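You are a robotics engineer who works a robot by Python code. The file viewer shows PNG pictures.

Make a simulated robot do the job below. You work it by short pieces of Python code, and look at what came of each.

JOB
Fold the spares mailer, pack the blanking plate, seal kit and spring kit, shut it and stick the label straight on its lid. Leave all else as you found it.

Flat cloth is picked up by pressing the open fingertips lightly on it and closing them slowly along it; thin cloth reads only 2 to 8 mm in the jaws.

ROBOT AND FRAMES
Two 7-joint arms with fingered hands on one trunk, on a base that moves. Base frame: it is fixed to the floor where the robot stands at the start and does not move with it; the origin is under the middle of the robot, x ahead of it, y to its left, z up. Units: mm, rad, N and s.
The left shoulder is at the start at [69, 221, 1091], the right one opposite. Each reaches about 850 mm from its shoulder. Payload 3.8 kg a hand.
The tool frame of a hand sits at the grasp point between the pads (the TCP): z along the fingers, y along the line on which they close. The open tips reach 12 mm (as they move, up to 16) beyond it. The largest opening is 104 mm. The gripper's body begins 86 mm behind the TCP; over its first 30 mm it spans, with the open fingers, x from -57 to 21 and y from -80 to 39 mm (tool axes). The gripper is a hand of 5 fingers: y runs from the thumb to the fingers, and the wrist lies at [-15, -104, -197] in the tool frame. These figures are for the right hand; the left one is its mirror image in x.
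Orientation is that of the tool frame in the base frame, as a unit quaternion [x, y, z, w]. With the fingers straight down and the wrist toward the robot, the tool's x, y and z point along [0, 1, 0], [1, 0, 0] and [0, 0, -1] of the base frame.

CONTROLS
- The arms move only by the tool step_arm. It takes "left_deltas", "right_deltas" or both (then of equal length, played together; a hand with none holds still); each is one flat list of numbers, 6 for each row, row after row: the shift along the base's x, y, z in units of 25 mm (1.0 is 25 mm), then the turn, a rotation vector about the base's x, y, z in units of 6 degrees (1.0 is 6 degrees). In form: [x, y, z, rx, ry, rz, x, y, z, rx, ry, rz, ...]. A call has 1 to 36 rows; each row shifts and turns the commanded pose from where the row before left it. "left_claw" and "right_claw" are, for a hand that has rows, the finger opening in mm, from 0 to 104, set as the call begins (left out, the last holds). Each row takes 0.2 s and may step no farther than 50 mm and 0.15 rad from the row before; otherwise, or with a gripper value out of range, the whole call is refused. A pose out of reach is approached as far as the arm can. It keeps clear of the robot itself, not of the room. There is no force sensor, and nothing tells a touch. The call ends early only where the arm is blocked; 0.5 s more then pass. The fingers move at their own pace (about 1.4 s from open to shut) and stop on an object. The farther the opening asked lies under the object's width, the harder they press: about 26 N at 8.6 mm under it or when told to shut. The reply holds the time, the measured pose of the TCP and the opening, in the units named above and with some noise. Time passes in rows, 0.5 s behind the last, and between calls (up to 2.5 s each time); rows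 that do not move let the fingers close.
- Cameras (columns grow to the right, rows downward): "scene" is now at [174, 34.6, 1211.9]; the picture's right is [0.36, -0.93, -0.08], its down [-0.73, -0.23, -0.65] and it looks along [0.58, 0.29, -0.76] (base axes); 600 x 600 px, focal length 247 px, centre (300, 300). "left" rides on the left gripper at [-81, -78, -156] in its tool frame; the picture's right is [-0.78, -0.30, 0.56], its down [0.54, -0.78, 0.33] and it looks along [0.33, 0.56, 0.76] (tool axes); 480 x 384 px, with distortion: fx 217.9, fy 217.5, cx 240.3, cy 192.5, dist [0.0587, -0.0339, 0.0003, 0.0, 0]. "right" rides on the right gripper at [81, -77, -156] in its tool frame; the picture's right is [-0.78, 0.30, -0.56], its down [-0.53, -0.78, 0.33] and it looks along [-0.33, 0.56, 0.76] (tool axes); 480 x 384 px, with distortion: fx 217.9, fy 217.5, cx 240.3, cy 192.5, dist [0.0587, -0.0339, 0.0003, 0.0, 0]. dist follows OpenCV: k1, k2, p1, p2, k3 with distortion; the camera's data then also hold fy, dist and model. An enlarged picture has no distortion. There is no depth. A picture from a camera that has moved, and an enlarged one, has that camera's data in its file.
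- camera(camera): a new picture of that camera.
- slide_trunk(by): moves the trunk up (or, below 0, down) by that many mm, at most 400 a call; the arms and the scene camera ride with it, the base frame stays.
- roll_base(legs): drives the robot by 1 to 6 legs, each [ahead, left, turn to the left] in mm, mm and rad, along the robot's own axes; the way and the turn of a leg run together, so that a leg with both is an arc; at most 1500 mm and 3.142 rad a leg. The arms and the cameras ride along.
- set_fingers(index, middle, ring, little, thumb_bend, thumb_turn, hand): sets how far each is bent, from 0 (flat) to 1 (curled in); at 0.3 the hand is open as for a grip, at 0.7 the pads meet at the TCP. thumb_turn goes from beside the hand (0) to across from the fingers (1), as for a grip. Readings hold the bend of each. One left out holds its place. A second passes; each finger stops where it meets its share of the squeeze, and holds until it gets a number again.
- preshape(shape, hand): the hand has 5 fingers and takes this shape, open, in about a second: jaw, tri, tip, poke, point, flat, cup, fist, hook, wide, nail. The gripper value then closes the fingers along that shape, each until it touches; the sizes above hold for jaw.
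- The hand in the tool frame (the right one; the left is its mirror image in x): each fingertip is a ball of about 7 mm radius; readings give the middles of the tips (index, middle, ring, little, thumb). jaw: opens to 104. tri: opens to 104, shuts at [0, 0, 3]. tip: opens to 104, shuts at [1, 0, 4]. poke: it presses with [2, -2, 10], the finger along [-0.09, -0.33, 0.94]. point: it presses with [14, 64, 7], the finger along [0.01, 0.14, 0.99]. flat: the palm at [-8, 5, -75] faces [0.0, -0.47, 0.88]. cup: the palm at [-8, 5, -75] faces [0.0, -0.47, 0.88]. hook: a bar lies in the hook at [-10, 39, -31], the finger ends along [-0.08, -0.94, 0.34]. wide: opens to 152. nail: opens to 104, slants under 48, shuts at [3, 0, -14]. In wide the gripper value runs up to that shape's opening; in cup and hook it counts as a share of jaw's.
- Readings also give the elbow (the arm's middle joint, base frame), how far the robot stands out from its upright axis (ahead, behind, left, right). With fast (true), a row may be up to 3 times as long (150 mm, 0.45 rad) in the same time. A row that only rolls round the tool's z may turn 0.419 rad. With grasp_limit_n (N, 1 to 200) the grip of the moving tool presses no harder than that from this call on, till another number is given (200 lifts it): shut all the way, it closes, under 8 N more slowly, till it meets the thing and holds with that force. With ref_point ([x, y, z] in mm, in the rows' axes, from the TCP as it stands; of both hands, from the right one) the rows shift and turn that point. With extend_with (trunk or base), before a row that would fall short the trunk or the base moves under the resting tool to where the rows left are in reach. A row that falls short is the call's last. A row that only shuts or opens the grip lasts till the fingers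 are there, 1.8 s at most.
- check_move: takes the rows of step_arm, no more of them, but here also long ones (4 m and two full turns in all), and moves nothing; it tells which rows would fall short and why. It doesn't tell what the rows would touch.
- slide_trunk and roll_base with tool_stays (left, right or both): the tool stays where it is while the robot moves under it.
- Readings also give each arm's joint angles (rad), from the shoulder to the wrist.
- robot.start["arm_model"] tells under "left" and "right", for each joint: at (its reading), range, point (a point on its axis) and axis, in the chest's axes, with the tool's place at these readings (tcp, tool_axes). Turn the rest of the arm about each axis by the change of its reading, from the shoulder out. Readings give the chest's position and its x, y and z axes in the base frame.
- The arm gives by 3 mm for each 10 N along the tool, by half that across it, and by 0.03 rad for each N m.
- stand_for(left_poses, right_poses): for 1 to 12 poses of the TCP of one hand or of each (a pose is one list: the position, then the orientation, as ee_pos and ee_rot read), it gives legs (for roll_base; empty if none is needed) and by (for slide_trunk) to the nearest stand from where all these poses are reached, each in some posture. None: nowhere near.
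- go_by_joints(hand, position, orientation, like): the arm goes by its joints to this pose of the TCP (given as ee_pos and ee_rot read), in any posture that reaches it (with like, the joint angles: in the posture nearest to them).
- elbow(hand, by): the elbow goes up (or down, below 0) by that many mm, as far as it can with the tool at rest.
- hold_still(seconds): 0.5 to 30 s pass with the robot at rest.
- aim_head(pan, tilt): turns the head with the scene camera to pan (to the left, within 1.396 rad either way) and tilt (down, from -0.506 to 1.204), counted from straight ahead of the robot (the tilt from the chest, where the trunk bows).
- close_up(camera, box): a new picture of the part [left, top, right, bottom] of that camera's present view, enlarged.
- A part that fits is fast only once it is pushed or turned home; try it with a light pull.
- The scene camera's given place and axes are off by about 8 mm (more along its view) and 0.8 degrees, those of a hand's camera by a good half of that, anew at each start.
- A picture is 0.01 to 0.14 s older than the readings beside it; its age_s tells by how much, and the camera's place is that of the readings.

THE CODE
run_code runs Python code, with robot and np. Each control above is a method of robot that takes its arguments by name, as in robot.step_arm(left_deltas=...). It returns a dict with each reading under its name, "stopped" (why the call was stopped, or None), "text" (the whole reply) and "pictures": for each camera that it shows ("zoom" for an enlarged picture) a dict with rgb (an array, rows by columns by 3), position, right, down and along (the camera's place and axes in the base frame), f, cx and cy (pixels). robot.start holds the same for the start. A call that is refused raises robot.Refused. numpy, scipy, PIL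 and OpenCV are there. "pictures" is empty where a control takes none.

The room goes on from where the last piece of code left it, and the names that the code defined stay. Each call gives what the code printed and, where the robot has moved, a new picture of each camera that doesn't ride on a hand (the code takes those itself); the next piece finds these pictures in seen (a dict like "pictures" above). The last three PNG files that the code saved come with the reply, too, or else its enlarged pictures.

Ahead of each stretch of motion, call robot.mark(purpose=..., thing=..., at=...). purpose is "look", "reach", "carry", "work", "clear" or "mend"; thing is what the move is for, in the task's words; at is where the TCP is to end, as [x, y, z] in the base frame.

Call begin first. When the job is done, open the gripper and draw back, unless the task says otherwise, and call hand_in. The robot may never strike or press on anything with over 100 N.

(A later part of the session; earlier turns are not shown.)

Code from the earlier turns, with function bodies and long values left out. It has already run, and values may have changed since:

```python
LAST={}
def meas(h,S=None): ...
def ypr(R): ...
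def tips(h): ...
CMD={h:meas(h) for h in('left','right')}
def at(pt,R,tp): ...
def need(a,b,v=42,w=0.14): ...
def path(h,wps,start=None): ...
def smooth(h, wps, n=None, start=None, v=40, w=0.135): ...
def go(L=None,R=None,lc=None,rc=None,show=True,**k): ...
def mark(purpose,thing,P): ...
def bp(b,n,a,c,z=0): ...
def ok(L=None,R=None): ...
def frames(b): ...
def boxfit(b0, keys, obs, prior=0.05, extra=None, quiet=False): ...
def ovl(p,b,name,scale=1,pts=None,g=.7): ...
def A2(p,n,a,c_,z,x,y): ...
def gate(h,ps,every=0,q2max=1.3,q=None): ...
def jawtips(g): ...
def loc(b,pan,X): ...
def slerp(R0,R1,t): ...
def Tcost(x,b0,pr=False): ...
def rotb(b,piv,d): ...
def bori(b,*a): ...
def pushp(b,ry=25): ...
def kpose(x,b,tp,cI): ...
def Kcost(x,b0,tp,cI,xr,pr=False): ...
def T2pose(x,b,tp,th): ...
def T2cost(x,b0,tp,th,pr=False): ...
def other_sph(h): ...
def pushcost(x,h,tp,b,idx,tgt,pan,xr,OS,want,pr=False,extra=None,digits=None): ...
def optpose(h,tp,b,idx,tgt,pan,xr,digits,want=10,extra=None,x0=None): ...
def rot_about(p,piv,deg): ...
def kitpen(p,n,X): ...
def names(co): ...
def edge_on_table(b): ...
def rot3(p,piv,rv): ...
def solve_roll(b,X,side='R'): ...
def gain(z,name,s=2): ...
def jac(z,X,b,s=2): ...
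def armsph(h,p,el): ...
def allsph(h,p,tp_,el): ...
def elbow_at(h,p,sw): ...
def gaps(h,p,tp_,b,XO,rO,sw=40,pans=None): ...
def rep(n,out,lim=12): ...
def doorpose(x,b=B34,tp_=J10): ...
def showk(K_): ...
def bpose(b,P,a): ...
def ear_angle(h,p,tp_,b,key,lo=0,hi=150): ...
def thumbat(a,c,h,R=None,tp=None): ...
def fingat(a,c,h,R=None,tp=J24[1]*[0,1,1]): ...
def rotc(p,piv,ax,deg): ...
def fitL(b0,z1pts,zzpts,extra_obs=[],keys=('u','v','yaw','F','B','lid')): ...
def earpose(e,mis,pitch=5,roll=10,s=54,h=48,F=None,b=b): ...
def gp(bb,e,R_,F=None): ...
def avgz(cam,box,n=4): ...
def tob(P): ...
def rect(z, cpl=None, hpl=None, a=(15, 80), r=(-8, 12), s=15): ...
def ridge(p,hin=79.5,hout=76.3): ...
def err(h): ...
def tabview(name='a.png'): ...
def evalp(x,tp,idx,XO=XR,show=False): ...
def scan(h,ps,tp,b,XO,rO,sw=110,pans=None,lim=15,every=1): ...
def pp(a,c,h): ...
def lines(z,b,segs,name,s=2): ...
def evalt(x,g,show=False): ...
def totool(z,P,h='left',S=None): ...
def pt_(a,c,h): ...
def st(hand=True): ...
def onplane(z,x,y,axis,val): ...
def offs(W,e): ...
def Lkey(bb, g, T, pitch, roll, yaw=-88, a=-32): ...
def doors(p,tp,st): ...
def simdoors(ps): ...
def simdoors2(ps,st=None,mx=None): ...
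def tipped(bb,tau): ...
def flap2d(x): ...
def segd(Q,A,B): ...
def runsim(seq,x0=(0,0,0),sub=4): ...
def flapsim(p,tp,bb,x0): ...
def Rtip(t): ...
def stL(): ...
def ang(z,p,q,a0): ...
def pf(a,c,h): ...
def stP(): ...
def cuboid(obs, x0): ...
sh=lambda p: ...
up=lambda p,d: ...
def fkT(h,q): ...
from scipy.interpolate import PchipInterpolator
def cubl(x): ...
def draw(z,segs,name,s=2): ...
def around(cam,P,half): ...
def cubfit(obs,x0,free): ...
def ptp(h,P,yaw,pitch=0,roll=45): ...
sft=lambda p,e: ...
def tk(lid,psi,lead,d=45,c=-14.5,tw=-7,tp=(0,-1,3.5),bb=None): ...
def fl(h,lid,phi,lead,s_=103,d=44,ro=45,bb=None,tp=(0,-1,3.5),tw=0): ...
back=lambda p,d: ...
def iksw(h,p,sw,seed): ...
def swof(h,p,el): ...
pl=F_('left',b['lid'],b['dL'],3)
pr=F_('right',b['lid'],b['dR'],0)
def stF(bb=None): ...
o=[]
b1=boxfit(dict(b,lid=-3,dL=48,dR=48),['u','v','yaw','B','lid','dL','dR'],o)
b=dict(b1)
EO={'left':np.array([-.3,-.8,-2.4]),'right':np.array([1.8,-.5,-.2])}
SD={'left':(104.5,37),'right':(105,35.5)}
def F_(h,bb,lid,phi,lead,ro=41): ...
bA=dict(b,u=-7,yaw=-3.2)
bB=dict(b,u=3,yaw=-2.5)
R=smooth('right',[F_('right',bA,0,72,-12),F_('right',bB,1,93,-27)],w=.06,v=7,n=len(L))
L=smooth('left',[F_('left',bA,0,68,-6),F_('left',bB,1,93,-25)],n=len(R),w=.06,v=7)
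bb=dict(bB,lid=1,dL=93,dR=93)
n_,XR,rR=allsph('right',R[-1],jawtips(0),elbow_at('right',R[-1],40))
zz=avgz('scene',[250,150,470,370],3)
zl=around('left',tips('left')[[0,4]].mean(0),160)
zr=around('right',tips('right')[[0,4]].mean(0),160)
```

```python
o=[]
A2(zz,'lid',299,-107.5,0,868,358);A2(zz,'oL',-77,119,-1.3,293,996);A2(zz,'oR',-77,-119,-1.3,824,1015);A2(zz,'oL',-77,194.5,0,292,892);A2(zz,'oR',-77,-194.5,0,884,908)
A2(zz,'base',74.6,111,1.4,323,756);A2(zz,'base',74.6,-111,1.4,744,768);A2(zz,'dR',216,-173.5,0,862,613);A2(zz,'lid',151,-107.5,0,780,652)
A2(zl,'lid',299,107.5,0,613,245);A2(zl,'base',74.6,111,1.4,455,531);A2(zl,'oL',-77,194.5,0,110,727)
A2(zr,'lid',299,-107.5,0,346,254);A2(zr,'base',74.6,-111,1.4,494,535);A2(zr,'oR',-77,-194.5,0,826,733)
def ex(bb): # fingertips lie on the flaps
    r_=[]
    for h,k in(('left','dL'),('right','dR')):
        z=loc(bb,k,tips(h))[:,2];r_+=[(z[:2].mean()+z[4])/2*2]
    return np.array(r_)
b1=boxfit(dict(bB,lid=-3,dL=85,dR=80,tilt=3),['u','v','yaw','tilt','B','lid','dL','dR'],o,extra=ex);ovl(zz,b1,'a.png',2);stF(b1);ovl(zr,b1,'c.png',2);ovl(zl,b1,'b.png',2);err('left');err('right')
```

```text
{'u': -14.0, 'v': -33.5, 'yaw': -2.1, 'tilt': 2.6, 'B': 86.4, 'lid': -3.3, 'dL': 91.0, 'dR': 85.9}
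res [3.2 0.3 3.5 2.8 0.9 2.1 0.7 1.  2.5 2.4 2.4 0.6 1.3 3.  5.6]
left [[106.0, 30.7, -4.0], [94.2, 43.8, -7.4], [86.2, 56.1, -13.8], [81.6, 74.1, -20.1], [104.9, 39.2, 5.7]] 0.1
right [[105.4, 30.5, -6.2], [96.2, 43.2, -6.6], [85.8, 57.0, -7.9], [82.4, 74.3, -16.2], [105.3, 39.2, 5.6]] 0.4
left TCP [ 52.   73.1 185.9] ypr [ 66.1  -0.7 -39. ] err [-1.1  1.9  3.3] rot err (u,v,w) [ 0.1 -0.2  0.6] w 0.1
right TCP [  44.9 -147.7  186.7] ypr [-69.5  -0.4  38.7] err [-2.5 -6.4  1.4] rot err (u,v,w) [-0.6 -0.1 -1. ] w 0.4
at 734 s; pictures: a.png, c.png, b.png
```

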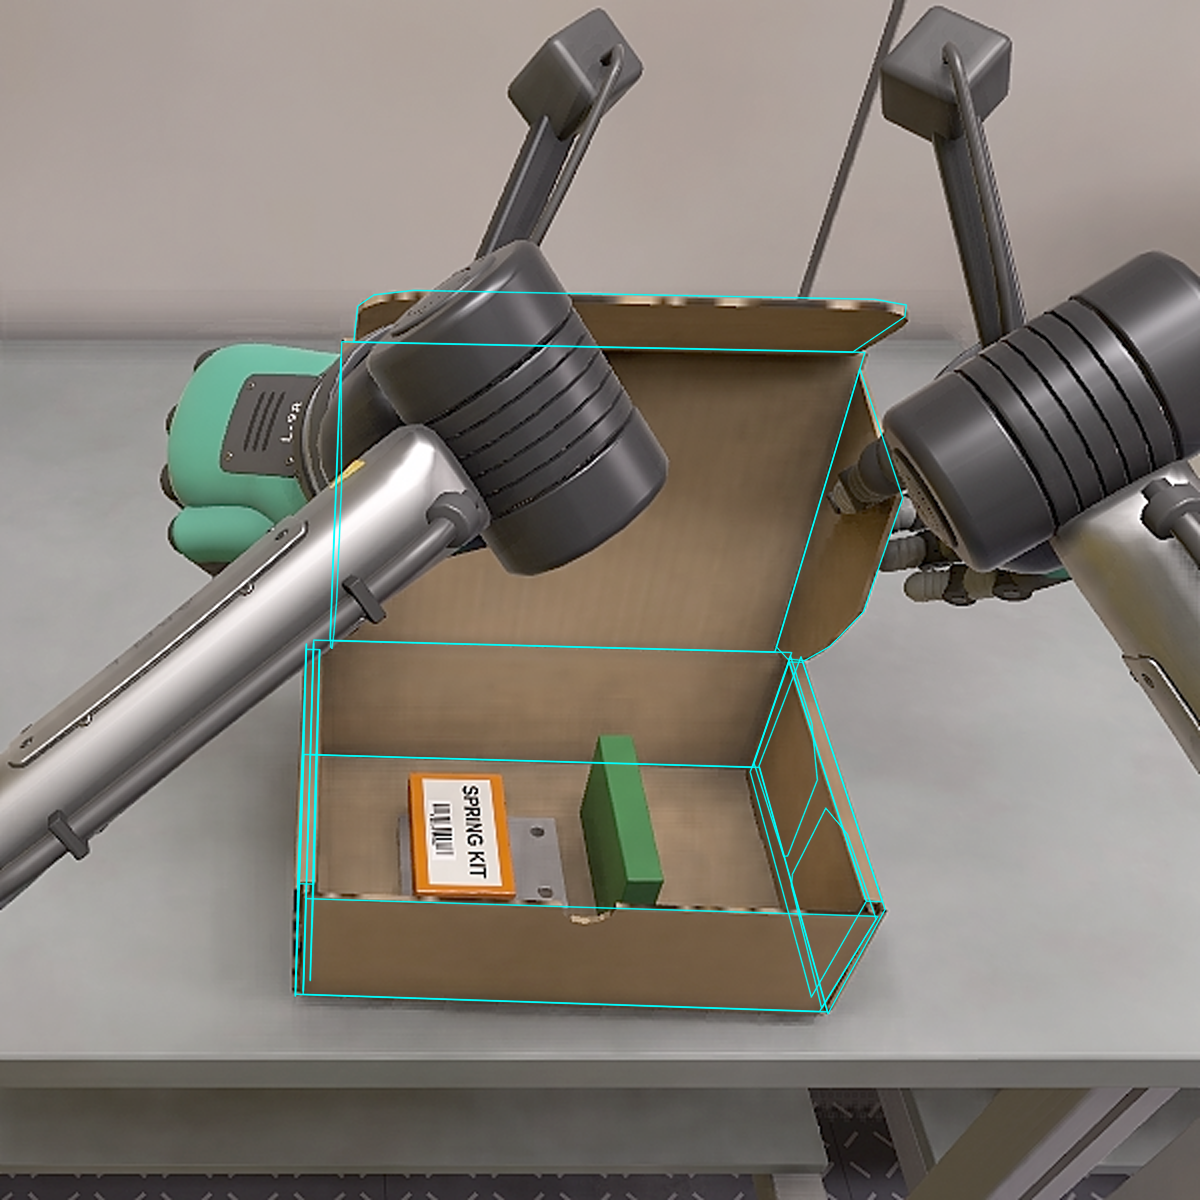

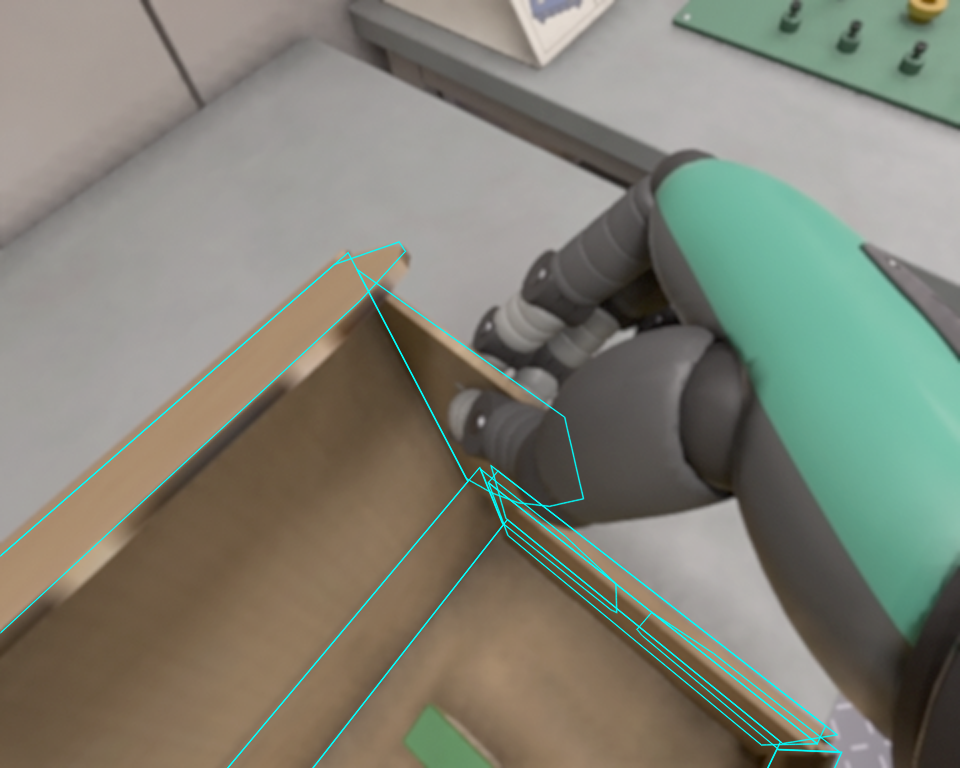

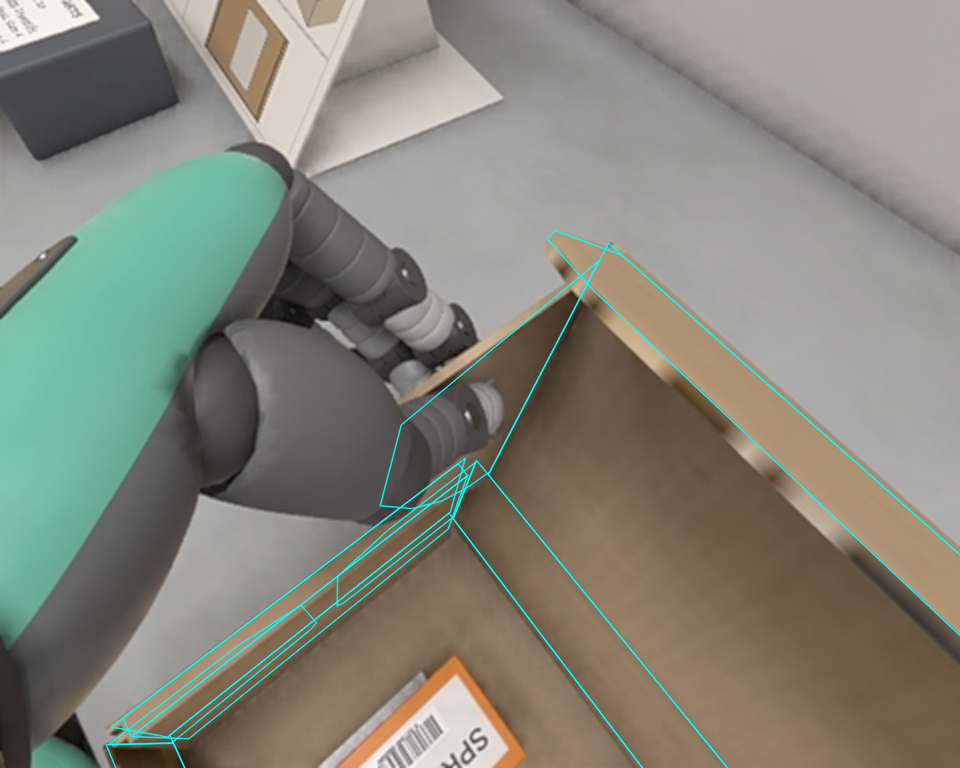

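```python
b=dict(b1,tilt=0,lid=-0.5,B=86.5,dL=44,dR=44);fb=frames(b)['base'];Mi=np.linalg.inv(fb)
SG={'left':1,'right':-1};FK={'left':'dL','right':'dR'}
def itip(h,g): return jawtips(g)[0]*([-1,1,1] if h=='left' else 1)
def hor(h,yaw,ro=45,pitch=0,bb=None): s=SG[h];return bori(bb or b,s*yaw,pitch,-s*ro)
def fpt(h,lid,phi,s_,d,z=-7.7,bb=None):
    bb=dict(bb or b,lid=lid);bb[FK[h]]=phi;return bp(bb,FK[h],151+s_,SG[h]*(107.5+d),z)
EF={'left':np.array([-.3,-.8,-2.4]),'right':np.array([1.8,-.5,-.2])}
P0={};P2={}
for h in('left','right'):
    s=SG[h];k=FK[h]
    X=loc(b1,k,meas(h)[0])[0];bb=dict(b);bb[k]=b1[k];d_=bp(bb,k,*X)-meas(h)[0];print(h,'to lay flat',d_.round(1))
    P0[h]=(CMD[h][0]+[d_[0],0,d_[2]-.5],CMD[h][1])
    i0=tob(meas(h)[0]+[d_[0],0,d_[2]]+meas(h)[1]@itip(h,0))[0];print(i0.round(1))
    ts=[0,2,4,6,8,10];A_=PchipInterpolator(ts,[i0,i0+[4,s*10,0],[62,s*139,181],[63,s*153,180],[62,s*158,179],[62,s*159,179]])
    y0=abs(ypr(bori(b,0,0,0).T@CMD[h][1]@np.eye(3) if False else CMD[h][1])[0]-b['yaw']);Y=PchipInterpolator(ts,[y0,y0,y0-12,y0-28,y0-43,20]);RO=PchipInterpolator([0,2,10],[39,39,45])
    W=[]
    for t in range(1,11):
        g=min(104,104*(t*.2+.15)/1.45);p=at(bp(b,'base',*A_(t)),hor(h,float(Y(t)),float(RO(t))),itip(h,g));W.append(sft(p,EF[h]))
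    W[0]=(P0[h][0]*.7+W[0][0]*.3,slerp(P0[h][1],W[0][1],.5));P2[h]=W
    print([need(a_,b_,49,.149) for a_,b_ in zip([P0[h]]+W,W)]);gate(h,[P0[h]]+W,3)
for i in range(10):
    g=min(104,104*((i+1)*.2+.15)/1.45);ph=[80,72,60,48,44,44,44,44,44,44][i]
    n_,XR,rR=allsph('right',P2['right'][i],jawtips(g),elbow_at('right',P2['right'][i],40));scan('left',[P2['left'][i]],jawtips(g),dict(b,dL=ph),XR,rR,sw=45,lim=45,pans=['lid','tuck','dL'])
```

```text
left to lay flat [-13.9   0.5  -2.3]
[ 57.4 112.3 182.7]
[1, 1, 1, 1, 1, 1, 2, 1, 1, 1]
   0 [  75.    0.  -91.  161.  -31. -180.  212.] elbow [-290.  294.  206.] wd [472.]
   3 [  73.    4.  -93.  168.  -29. -177.  209.] elbow [-294.  305.  201.] wd [458.]
   6 [  63.   34.  -86.  198.   -1. -147.  184.] elbow [-321.  394.  191.] wd [391.]
   9 [  57.   58.  -77.  205.   33. -113.  159.] elbow [-346.  458.  206.] wd [374.]
   10 [  56.   60.  -75.  205.   37. -108.  158.] elbow [-350.  464.  207.] wd [374.]
left end q [  56.   60.  -75.  205.   37. -108.  158.] bad []
right to lay flat [-14.    0.5  -2.2]
[  58.4 -116.2  183.5]
[1, 1, 1, 1, 1, 1, 2, 1, 1, 1]
   0 [  41.   51.  -40.  204.   -8. -161.  185.] elbow [-376. -259.  182.] wd [377.]
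   3 [  36.   56.  -38.  209.   -3. -156.  181.] elbow [-390. -272.  184.] wd [363.]
   6 [  12.   83.  -13.  216.   45. -114.  151.] elbow [-451. -338.  218.] wd [345.]
   9 [ -2. 102.   1. 205.  98. -81. 110.] elbow [-476. -375.  262.] wd [375.]
   10 [ -4. 103.   2. 203. 104. -78. 105.] elbow [-478. -376.  263.] wd [378.]
right end q [ -4. 103.   2. 203. 104. -78. 105.] bad []
0 [ 48. 105. 179.] [ 66.  -0. -39.] 473.0 {'lid': ('indextip', 20.1), 'tuck': ('thenar', 36.9), 'dL': ('indextip', -0.6), 'other': ('cam', 26.8)}
0 [ 44.  99. 179.] [ 66.  -0. -39.] 473.0 {'lid': ('indextip', 21.7), 'tuck': ('palm', 37.6), 'dL': ('indextip', -3.5), 'other': ('cam', 17.8)}
0 [ 40. 102. 178.] [ 61.  -0. -39.] 458.0 {'lid': ('indextip', 25.8), 'tuck': ('palm', 43.2), 'dL': ('middletip', -3.0), 'other': ('cam', 32.6)}
0 [ 33. 108. 177.] [ 54.  -0. -39.] 434.0 {'lid': ('indextip', 31.7), 'dL': ('ringtip', -4.8)}
0 [ 25. 115. 177.] [ 46.  -0. -40.] 411.0 {'lid': ('indextip', 37.8), 'dL': ('middletip', -0.2)}
0 [ 16. 122. 176.] [ 38.  -0. -41.] 391.0 {'lid': ('indextip', 42.7), 'dL': ('indextip', 4.6)}
0 [  8. 130. 175.] [ 29.  -0. -42.] 378.0 {'dL': ('indextip', 6.5)}
0 [  5. 138. 175.] [ 23.  -0. -43.] 374.0 {'dL': ('indextip', 7.4)}
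0 [  4. 142. 175.] [ 19.  -0. -44.] 374.0 {'dL': ('indextip', 7.9)}
0 [  4. 144. 174.] [ 18.  -0. -45.] 374.0 {'dL': ('indextip', 8.1)}
at 734 s; pictures: none, as the robot has not moved
```

```python
mark('work','dust flaps of the mailer',P2['left'][-1][0])
go(path('left',[(*P0['left'],2)]),path('right',[(*P0['right'],2)]),show=False)
PP={}
for h in('left','right'):
    s=SG[h];W=P2[h];PP[h]=[P0[h],sft(P0[h],[0,s*2,0])];PP[h]+=smooth(h,[sft(W[3],[0,s*6,0]),sft(W[5],[0,s*3,0]),W[7],W[9]],start=PP[h][-1],n=8)
go(PP['left'],PP['right'],lc=108,rc=104);stF();print(LAST['left_fingertips'],LAST['right_fingertips'])
zz=avgz('scene',[250,150,470,370],3);ovl(zz,b,'a.png',2)
zl=around('left',tips('left')[[0,4]].mean(0),160);ovl(zl,b,'b.png',2)
zr=around('right',tips('right')[[0,4]].mean(0),160);ovl(zr,b,'c.png',2)
```

```text
t 741.7 stopped None
  left [ -6.09 108.76 176.5 ] [ 17.82  -0.17 -44.78] err [-1.52 -1.5   0.52] grip 106.9 elbow [-349.  465.  207.] q [  56   60  -76  206   36 -109  158]
  right [ -13.1  -180.19  177.  ] [-22.18   0.23  45.08] err [ 0.08 -1.35 -1.18] grip 97.7 elbow [-481. -374.  264.] q [ -6 102   4 204 103 -78 104]
left [[99.2, 56.0, -12.5], [88.3, 63.2, -21.6], [79.1, 76.4, -28.1], [81.8, 100.9, -35.8], [90.5, 108.4, 92.5]] 106.9
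right [[101.0, 54.5, -17.0], [88.4, 65.0, -25.1], [79.0, 78.1, -31.5], [80.9, 100.5, -39.5], [89.6, 107.4, 85.7]] 97.7
[[-4.7, 56.5, 3.1], [10.5, 61.2, 3.5], [27.4, 61.2, -0.7], [42.9, 58.4, -21.1], [-0.2, -61.0, 0.4]] [[6.8, 56.4, 4.4], [-11.3, 58.7, 3.9], [-28.2, 58.6, -0.2], [-43.1, 57.0, -18.8], [-0.3, -59.4, 1.8]]
at 743 s; pictures: scene, a.png, b.png, c.png
```

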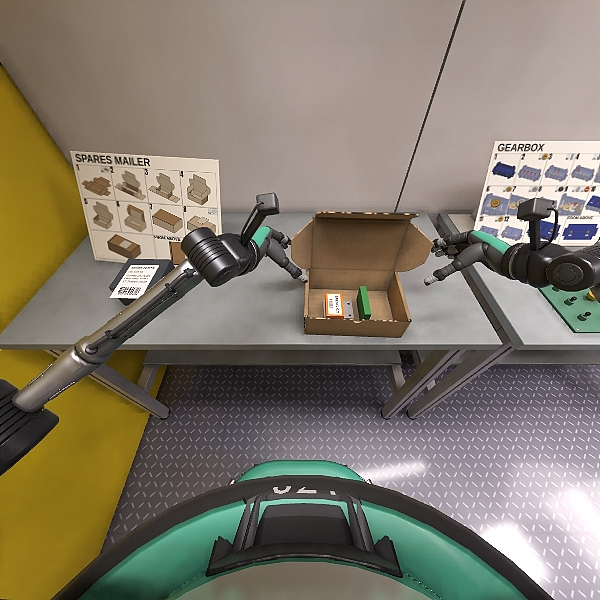

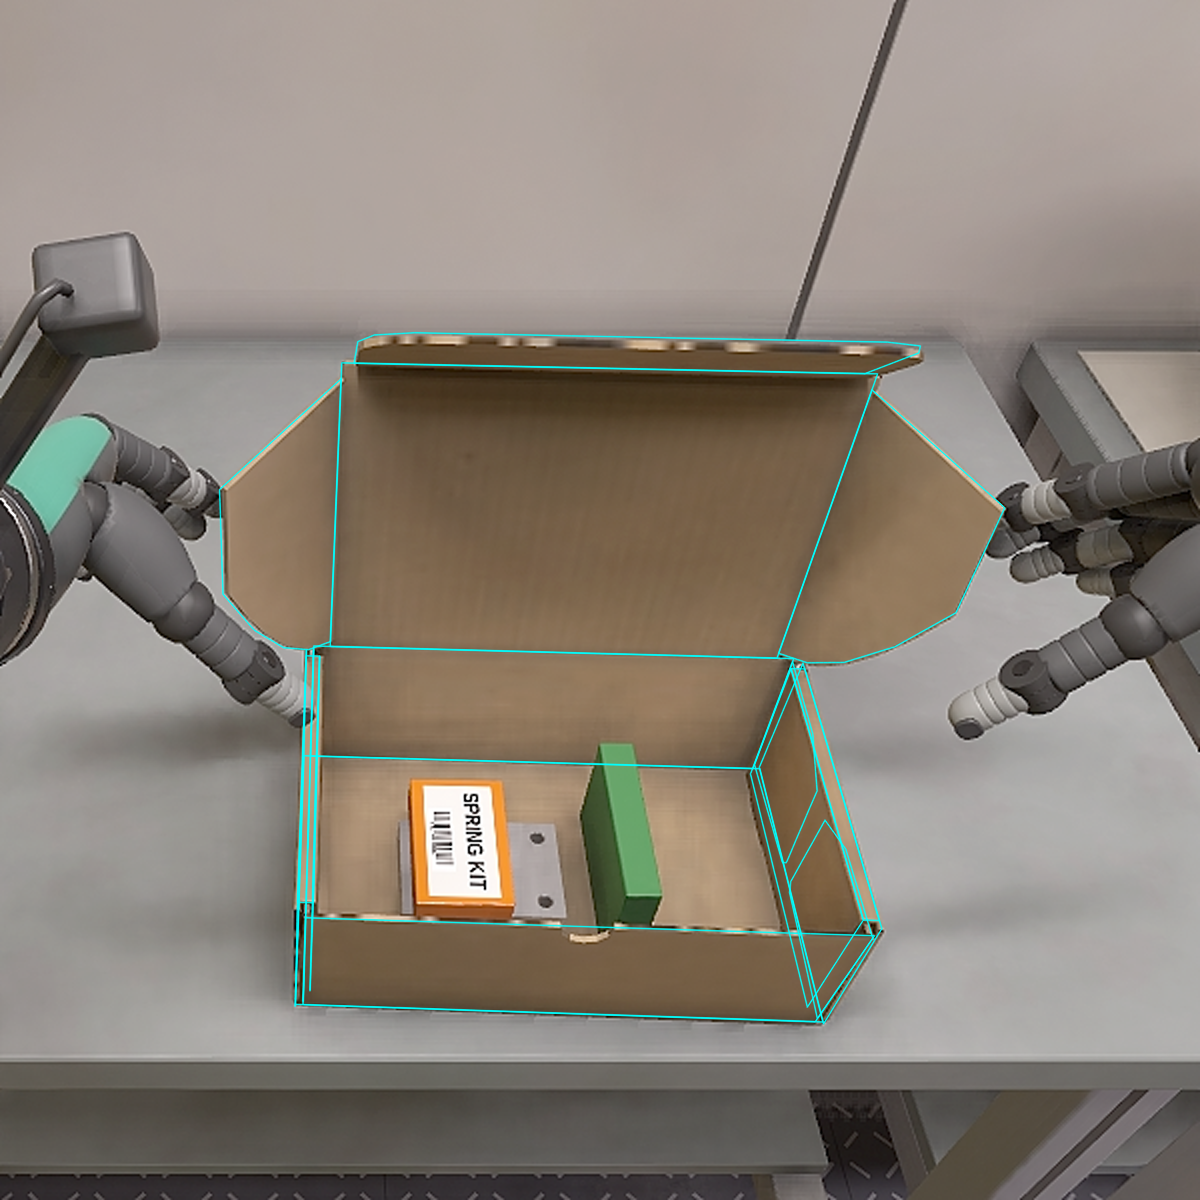

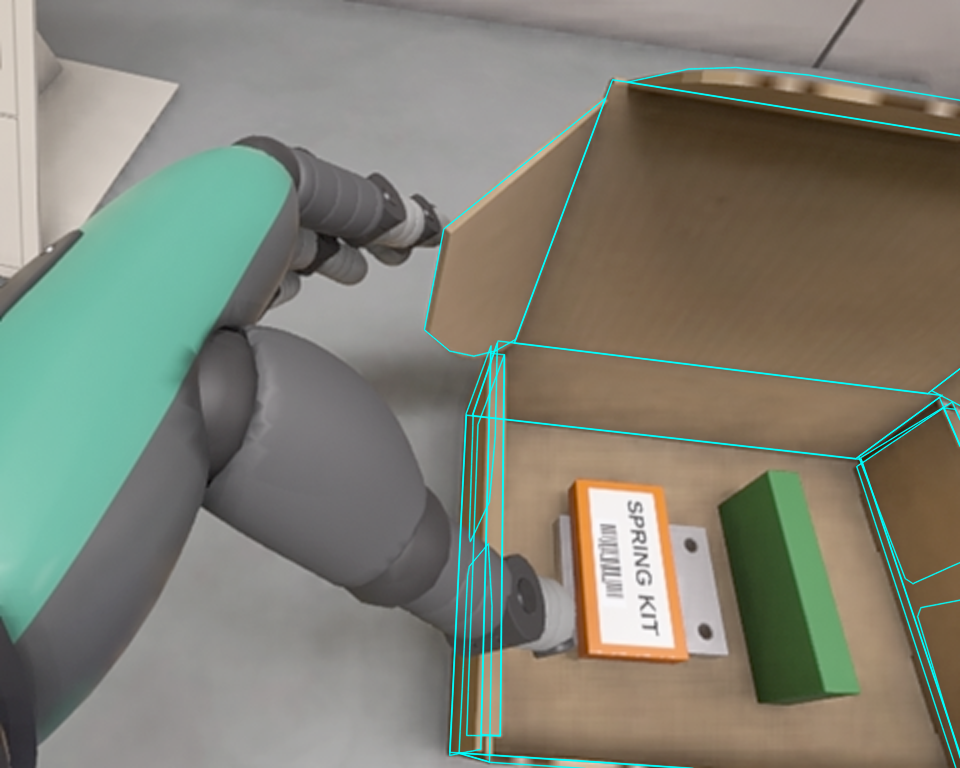

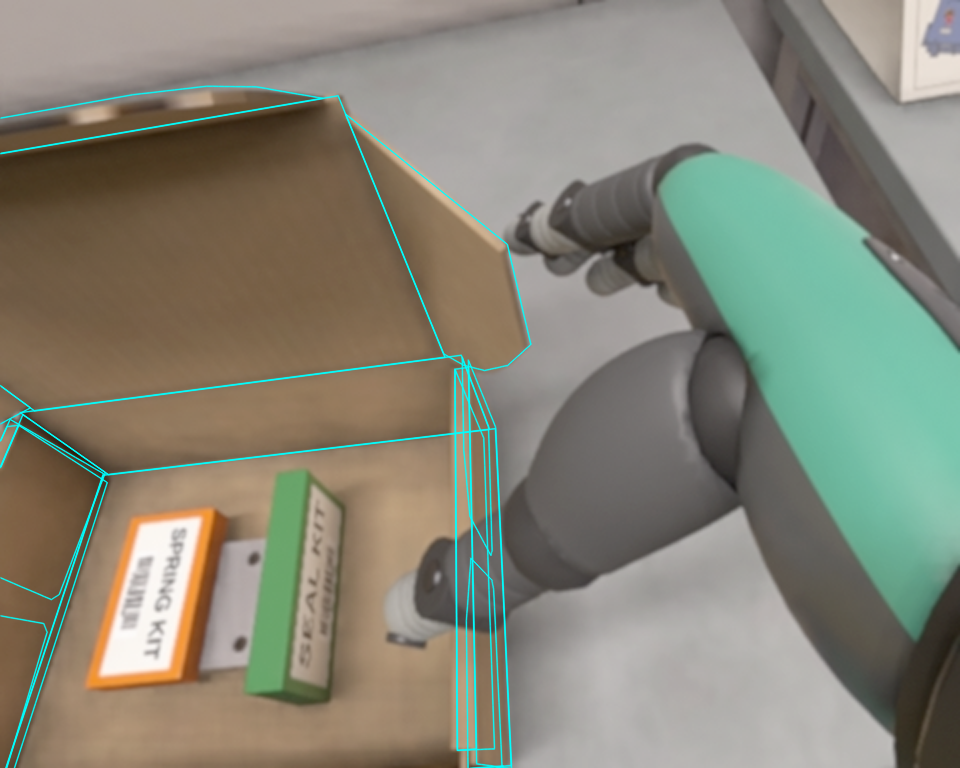

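```python
IT={h:np.array(LAST[h+'_fingertips'][0]) for h in('left','right')};IT['right'][1]+=1
EF={'left':np.array([1.2,1.0,-1.0]),'right':np.array([0.3,1.2,.6])}
def I_(h,lid,phi,d,yaw,s_=108,ex=0,dz=0,bb=None,ro=45): return sft(at(fpt(h,lid,phi,s_,d,z=-7.7+ex,bb=bb),hor(h,yaw,ro,bb=bb),IT[h]),EF[h]+[0,0,dz])
PP={}
for h in('left','right'):
    PP[h]=smooth(h,[I_(h,-.5,44,50,20,ex=-1),I_(h,-.5,62,48,22,ex=.5),I_(h,0,80,46,24,ex=1.5),I_(h,.5,98,44.5,25,ex=2)],v=9,n=9);gate(h,PP[h],4)
    PP[h+'2']=smooth(h,[I_(h,l,98,44.5,25,ex=2,dz=-1.5) for l in(15,30,43,56)],start=PP[h][-1],v=12);gate(h,PP[h]+PP[h+'2'],5)
tpL=np.array(LAST['left_fingertips'])*[-1,1,1];tpR=np.array(LAST['right_fingertips'])
for l in(0,30,56):
    pl=I_('left',l,98,44.5,25);pr=I_('right',l,98,44.5,25);n_,XR,rR=allsph('right',pr,tpR,elbow_at('right',pr,45));scan('left',[pl],tpL,dict(b,lid=l,dL=98,dR=98),XR,rR,sw=45,lim=45,pans=['lid','tuck','dL','sL','oL','F'])
ok(PP['left']+PP['left2'],PP['right']+PP['right2'])
mark('work','dust flaps of the mailer',PP['left'][-1][0]);go(PP['left'],PP['right']);bb=dict(b,lid=.5,dL=98,dR=98);stF(bb)
def look3(bb):
    global zz,zl,zr
    zz=avgz('scene',[250,150,470,370],3);ovl(zz,bb,'a.png',2)
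    zl=around('left',tips('left')[[0,4]].mean(0),160);ovl(zl,bb,'b.png',2)
    zr=around('right',tips('right')[[0,4]].mean(0),160);ovl(zr,bb,'c.png',2)
look3(bb)
```

```text
0 [  58.   59.  -76.  205.   37. -110.  158.] elbow [-343.  461.  208.] wd [373.]
   4 [  57.   52.  -80.  209.   25. -119.  166.] elbow [-340.  442.  198.] wd [365.]
   8 [  58.   42.  -85.  207.   14. -127.  172.] elbow [-333.  416.  190.] wd [369.]
left end q [  58.   42.  -85.  207.   14. -127.  172.] bad []
   0 [  58.   59.  -76.  205.   37. -110.  158.] elbow [-343.  461.  208.] wd [373.]
   5 [  57.   49.  -81.  209.   21. -121.  168.] elbow [-339.  435.  195.] wd [364.]
   10 [  53.   45.  -87.  212.    9. -127.  175.] elbow [-347.  422.  184.] wd [355.]
   15 [  40.   51.  -94.  219.   -5. -122.  182.] elbow [-382.  437.  172.] wd [338.]
   18 [  33.   53.  -97.  217.  -13. -115.  187.] elbow [-400.  442.  167.] wd [343.]
left end q [  33.   53.  -97.  217.  -13. -115.  187.] bad []
   0 [ -4. 102.   4. 206. 101. -80. 107.] elbow [-477. -375.  261.] wd [371.]
   4 [ -7.  97.   3. 217.  84. -86. 123.] elbow [-482. -368.  249.] wd [344.]
   8 [ -2.  90.  -5. 223.  67. -94. 135.] elbow [-475. -354.  231.] wd [327.]
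right end q [ -2.  90.  -5. 223.  67. -94. 135.] bad []
   0 [ -4. 102.   4. 206. 101. -80. 107.] elbow [-477. -375.  261.] wd [371.]
   5 [ -7.  95.   2. 219.  80. -88. 127.] elbow [-482. -365.  244.] wd [338.]
   10 [-15.  90.   1. 229.  64. -91. 137.] elbow [-498. -355.  232.] wd [312.]
   15 [-40.  85.   9. 235.  54. -80. 135.] elbow [-548. -347.  230.] wd [295.]
   18 [-48.  80.   7. 233.  48. -71. 133.] elbow [-568. -337.  226.] wd [302.]
right end q [-48.  80.   7. 233.  48. -71. 133.] bad []
0 [-10.  91. 183.] [ 23.  -0. -45.] 369.0 {'lid': ('indextip', 35.5), 'tuck': ('index', 43.5), 'dL': ('indextip', 0.1)}
0 [-60.  91. 149.] [ 23.  -0. -45.] 338.0 {'lid': ('index', 34.0), 'tuck': ('index', 35.0), 'dL': ('indextip', 0.2)}
0 [-85.  91. 103.] [ 23.  -0. -45.] 341.0 {'lid': ('index', 28.5), 'tuck': ('thenar', 31.8), 'dL': ('indextip', 0.2), 'sL': ('middletip', 8.9), 'oL': ('middletip', 8.9), 'F': ('ringtip', 38.9)}
check 19 rows: every row is in reach
left fingertips at the last pose, as now bent (base frame): [[603.0, 22.0, 956.0], [597.0, 33.0, 944.0], [587.0, 44.0, 935.0], [569.0, 60.0, 937.0], [510.0, -53.0, 954.0]]
right fingertips at the last pose, as now bent (base frame): [[660.0, -185.0, 954.0], [661.0, -197.0, 942.0], [659.0, -212.0, 933.0], [653.0, -235.0, 936.0], [545.0, -174.0, 952.0]]
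t 747.7 stopped None
  left [-21.63  55.73 185.6 ] [ 23.1   -0.14 -45.11] err [ 0.01 -0.25  1.17] grip 112.9 elbow [-331.  418.  192.] q [  59   42  -86  206   13 -127  173]
  right [ -33.03 -122.72  184.8 ] [-27.32   0.13  44.96] err [-2.08 -1.14 -0.66] grip 98.7 elbow [-478. -356.  230.] q [ -4  89  -4 223  67 -94 135]
left [[114.7, 33.0, -14.3], [97.0, 41.3, -17.8], [87.7, 45.3, -32.0], [88.9, 55.6, -54.4], [101.5, 157.5, 23.7]] 112.9
right [[108.8, 45.1, -9.1], [95.3, 48.3, -19.0], [86.0, 52.3, -33.1], [88.0, 60.9, -55.3], [98.8, 159.6, 21.9]] 98.7
at 748 s; pictures: scene, a.png, b.png, c.png
```

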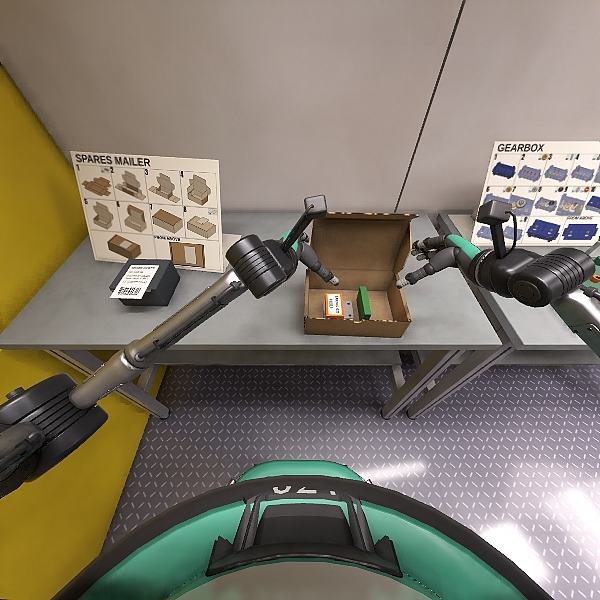

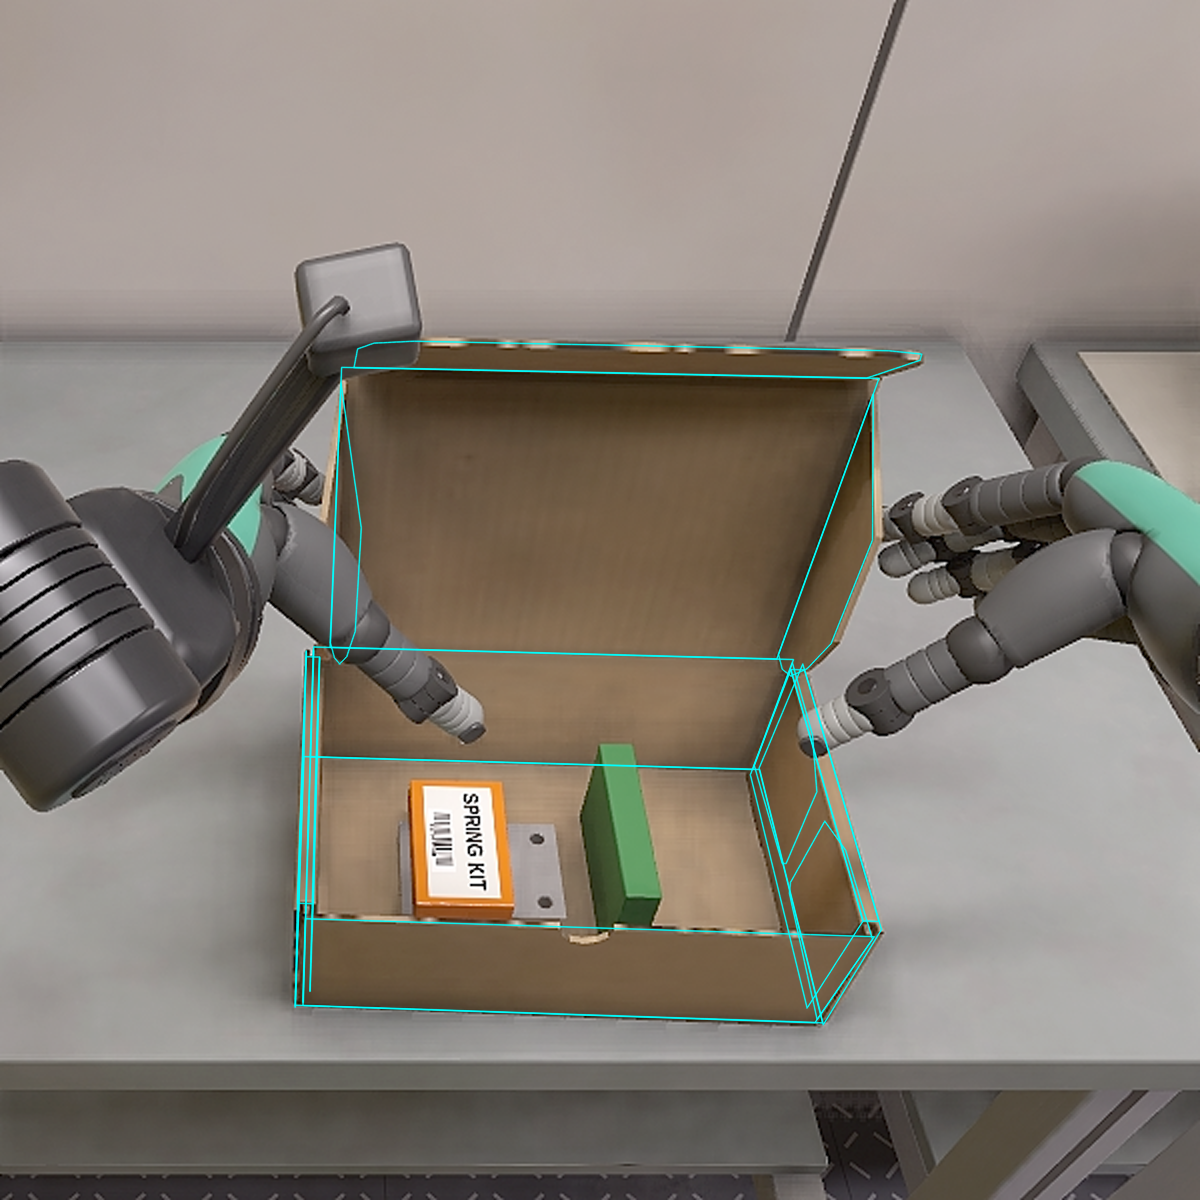

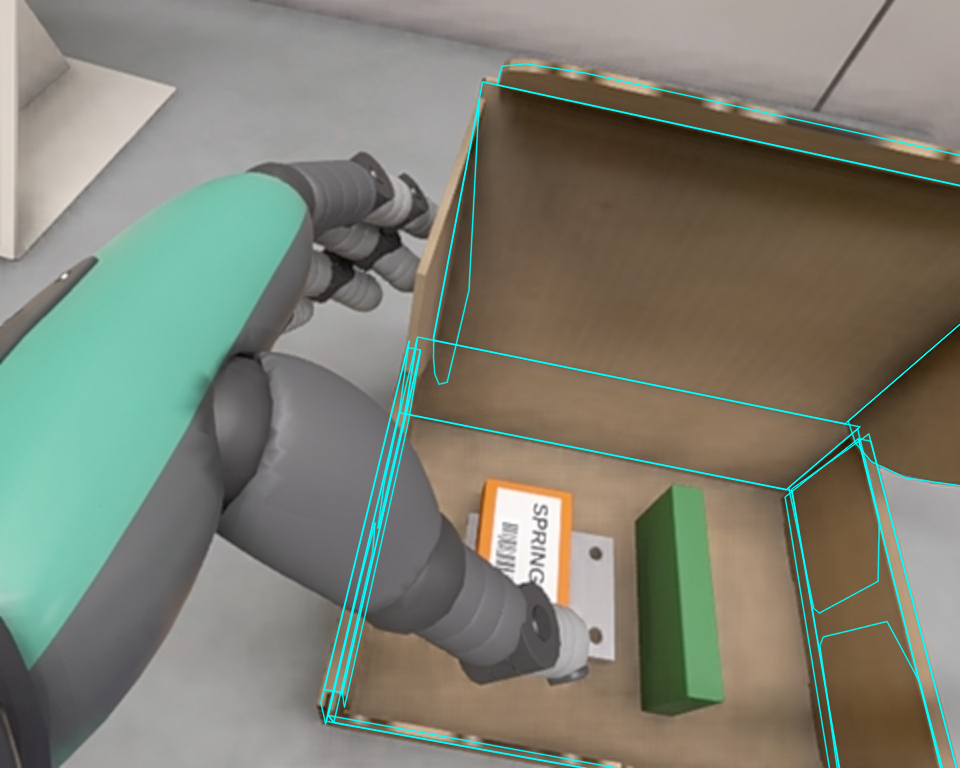

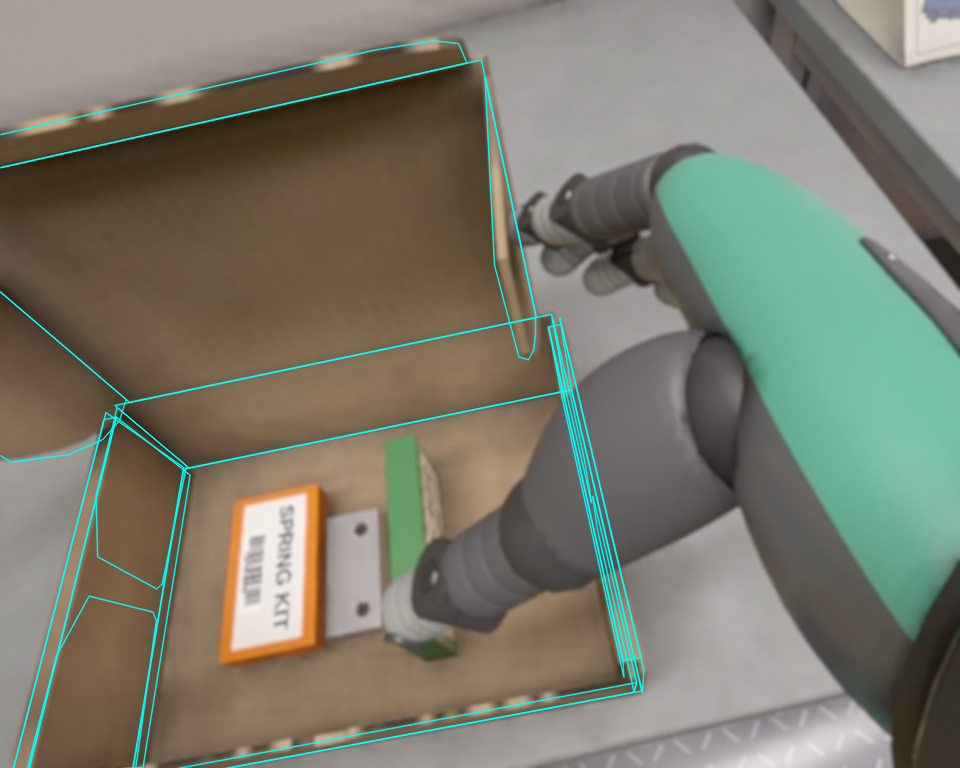

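```python
print(LAST['left_fingertips'],LAST['left_bend']);print(LAST['right_fingertips'],LAST['right_bend'])
o=[];A2(zl,'dL',268,173.5,0,424,277);A2(zl,'dL',216,173.5,0,420,338);A2(zr,'dR',268,-173.5,0,502,262);A2(zz,'dR',268,-173.5,0,879,540)
b1=boxfit(dict(b,lid=.5,dL=85,dR=96),['dL','dR'],o);stF(b1)
```

```text
[[-6.1, 68.9, -4.2], [10.5, 61.2, 3.5], [27.4, 61.2, -0.7], [43.3, 58.0, -19.3], [-0.3, -61.7, 0.4]] [0.24, 0.29, 0.29, 0.29, 0.38, 0.97]
[[5.6, 59.5, 2.1], [-11.3, 58.7, 3.9], [-28.2, 58.6, -0.2], [-43.1, 57.0, -18.8], [-0.3, -59.4, 1.8]] [0.3, 0.3, 0.3, 0.3, 0.34, 0.97]
{'dL': 86.1, 'dR': 95.9}
res [ 2.7 19.7  1.   0.3]
left [[114.7, 35.2, -7.2], [97.0, 44.1, -8.9], [87.7, 50.9, -22.0], [88.9, 65.6, -41.7], [101.5, 149.2, 55.6]] 112.9
right [[108.8, 45.4, -7.5], [95.3, 48.9, -17.2], [86.0, 53.4, -31.2], [88.0, 62.9, -53.0], [98.8, 158.7, 27.7]] 98.7
at 748 s; pictures: none, as the robot has not moved
```

```python
CT={'left':(1,97.,44.),'right':(0,108.8,45.4)};base={}
def J_(h,lid,phi,dz=0):
    i,s_,d=CT[h];p0,ph0,l0=base[h]
    return sft(p0,fpt(h,lid,phi,s_,d)-fpt(h,l0,ph0,s_,d)+[0,0,dz])
base={'left':(CMD['left'],86.1,.5),'right':(CMD['right'],95.9,.5)}
L=[J_('left',1,93),J_('left',3,98.5)]+[J_('left',l,99,-1) for l in(8,14,20,26,32)]
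R=[J_('right',1,97),J_('right',3,98)]+[J_('right',l,98,-1) for l in(8,14,20,26,32)]
mark('work','lid of the mailer',J_('left',55,99)[0]);go(L,R);bb=dict(b,lid=32,dL=97,dR=97);stF(bb);print(LAST['left_fingertips'][:2],LAST['right_fingertips'][:2]);look3(bb)
```

```text
t 749.6 stopped None
  left [-69.5   45.93 148.3 ] [ 22.85  -0.09 -45.02] err [-0.22 -1.85  0.07] grip 108.1 elbow [-364.  422.  171.] q [  46   45  -93  216   -1 -126  180]
  right [ -84.19 -117.44  146.5 ] [-27.27  -0.2   44.9 ] err [-1.16  0.52 -0.56] grip 97.0 elbow [-538. -349.  228.] q [-35  86   9 236  56 -84 136]
left [[103.9, 36.2, 5.1], [95.3, 45.3, -5.7], [90.4, 53.4, -20.3], [99.0, 62.5, -41.9], [155.9, 142.4, 39.9]] 108.1
right [[107.1, 46.6, -3.4], [98.2, 55.3, -15.5], [93.3, 63.5, -30.0], [101.2, 69.8, -51.7], [156.4, 148.4, 29.3]] 97.0
[[-6.0, 61.6, 2.3], [10.5, 61.2, 3.5]] [[6.1, 58.2, 3.3], [-11.3, 58.7, 3.9]]
at 752 s; pictures: scene, a.png, b.png, c.png
```

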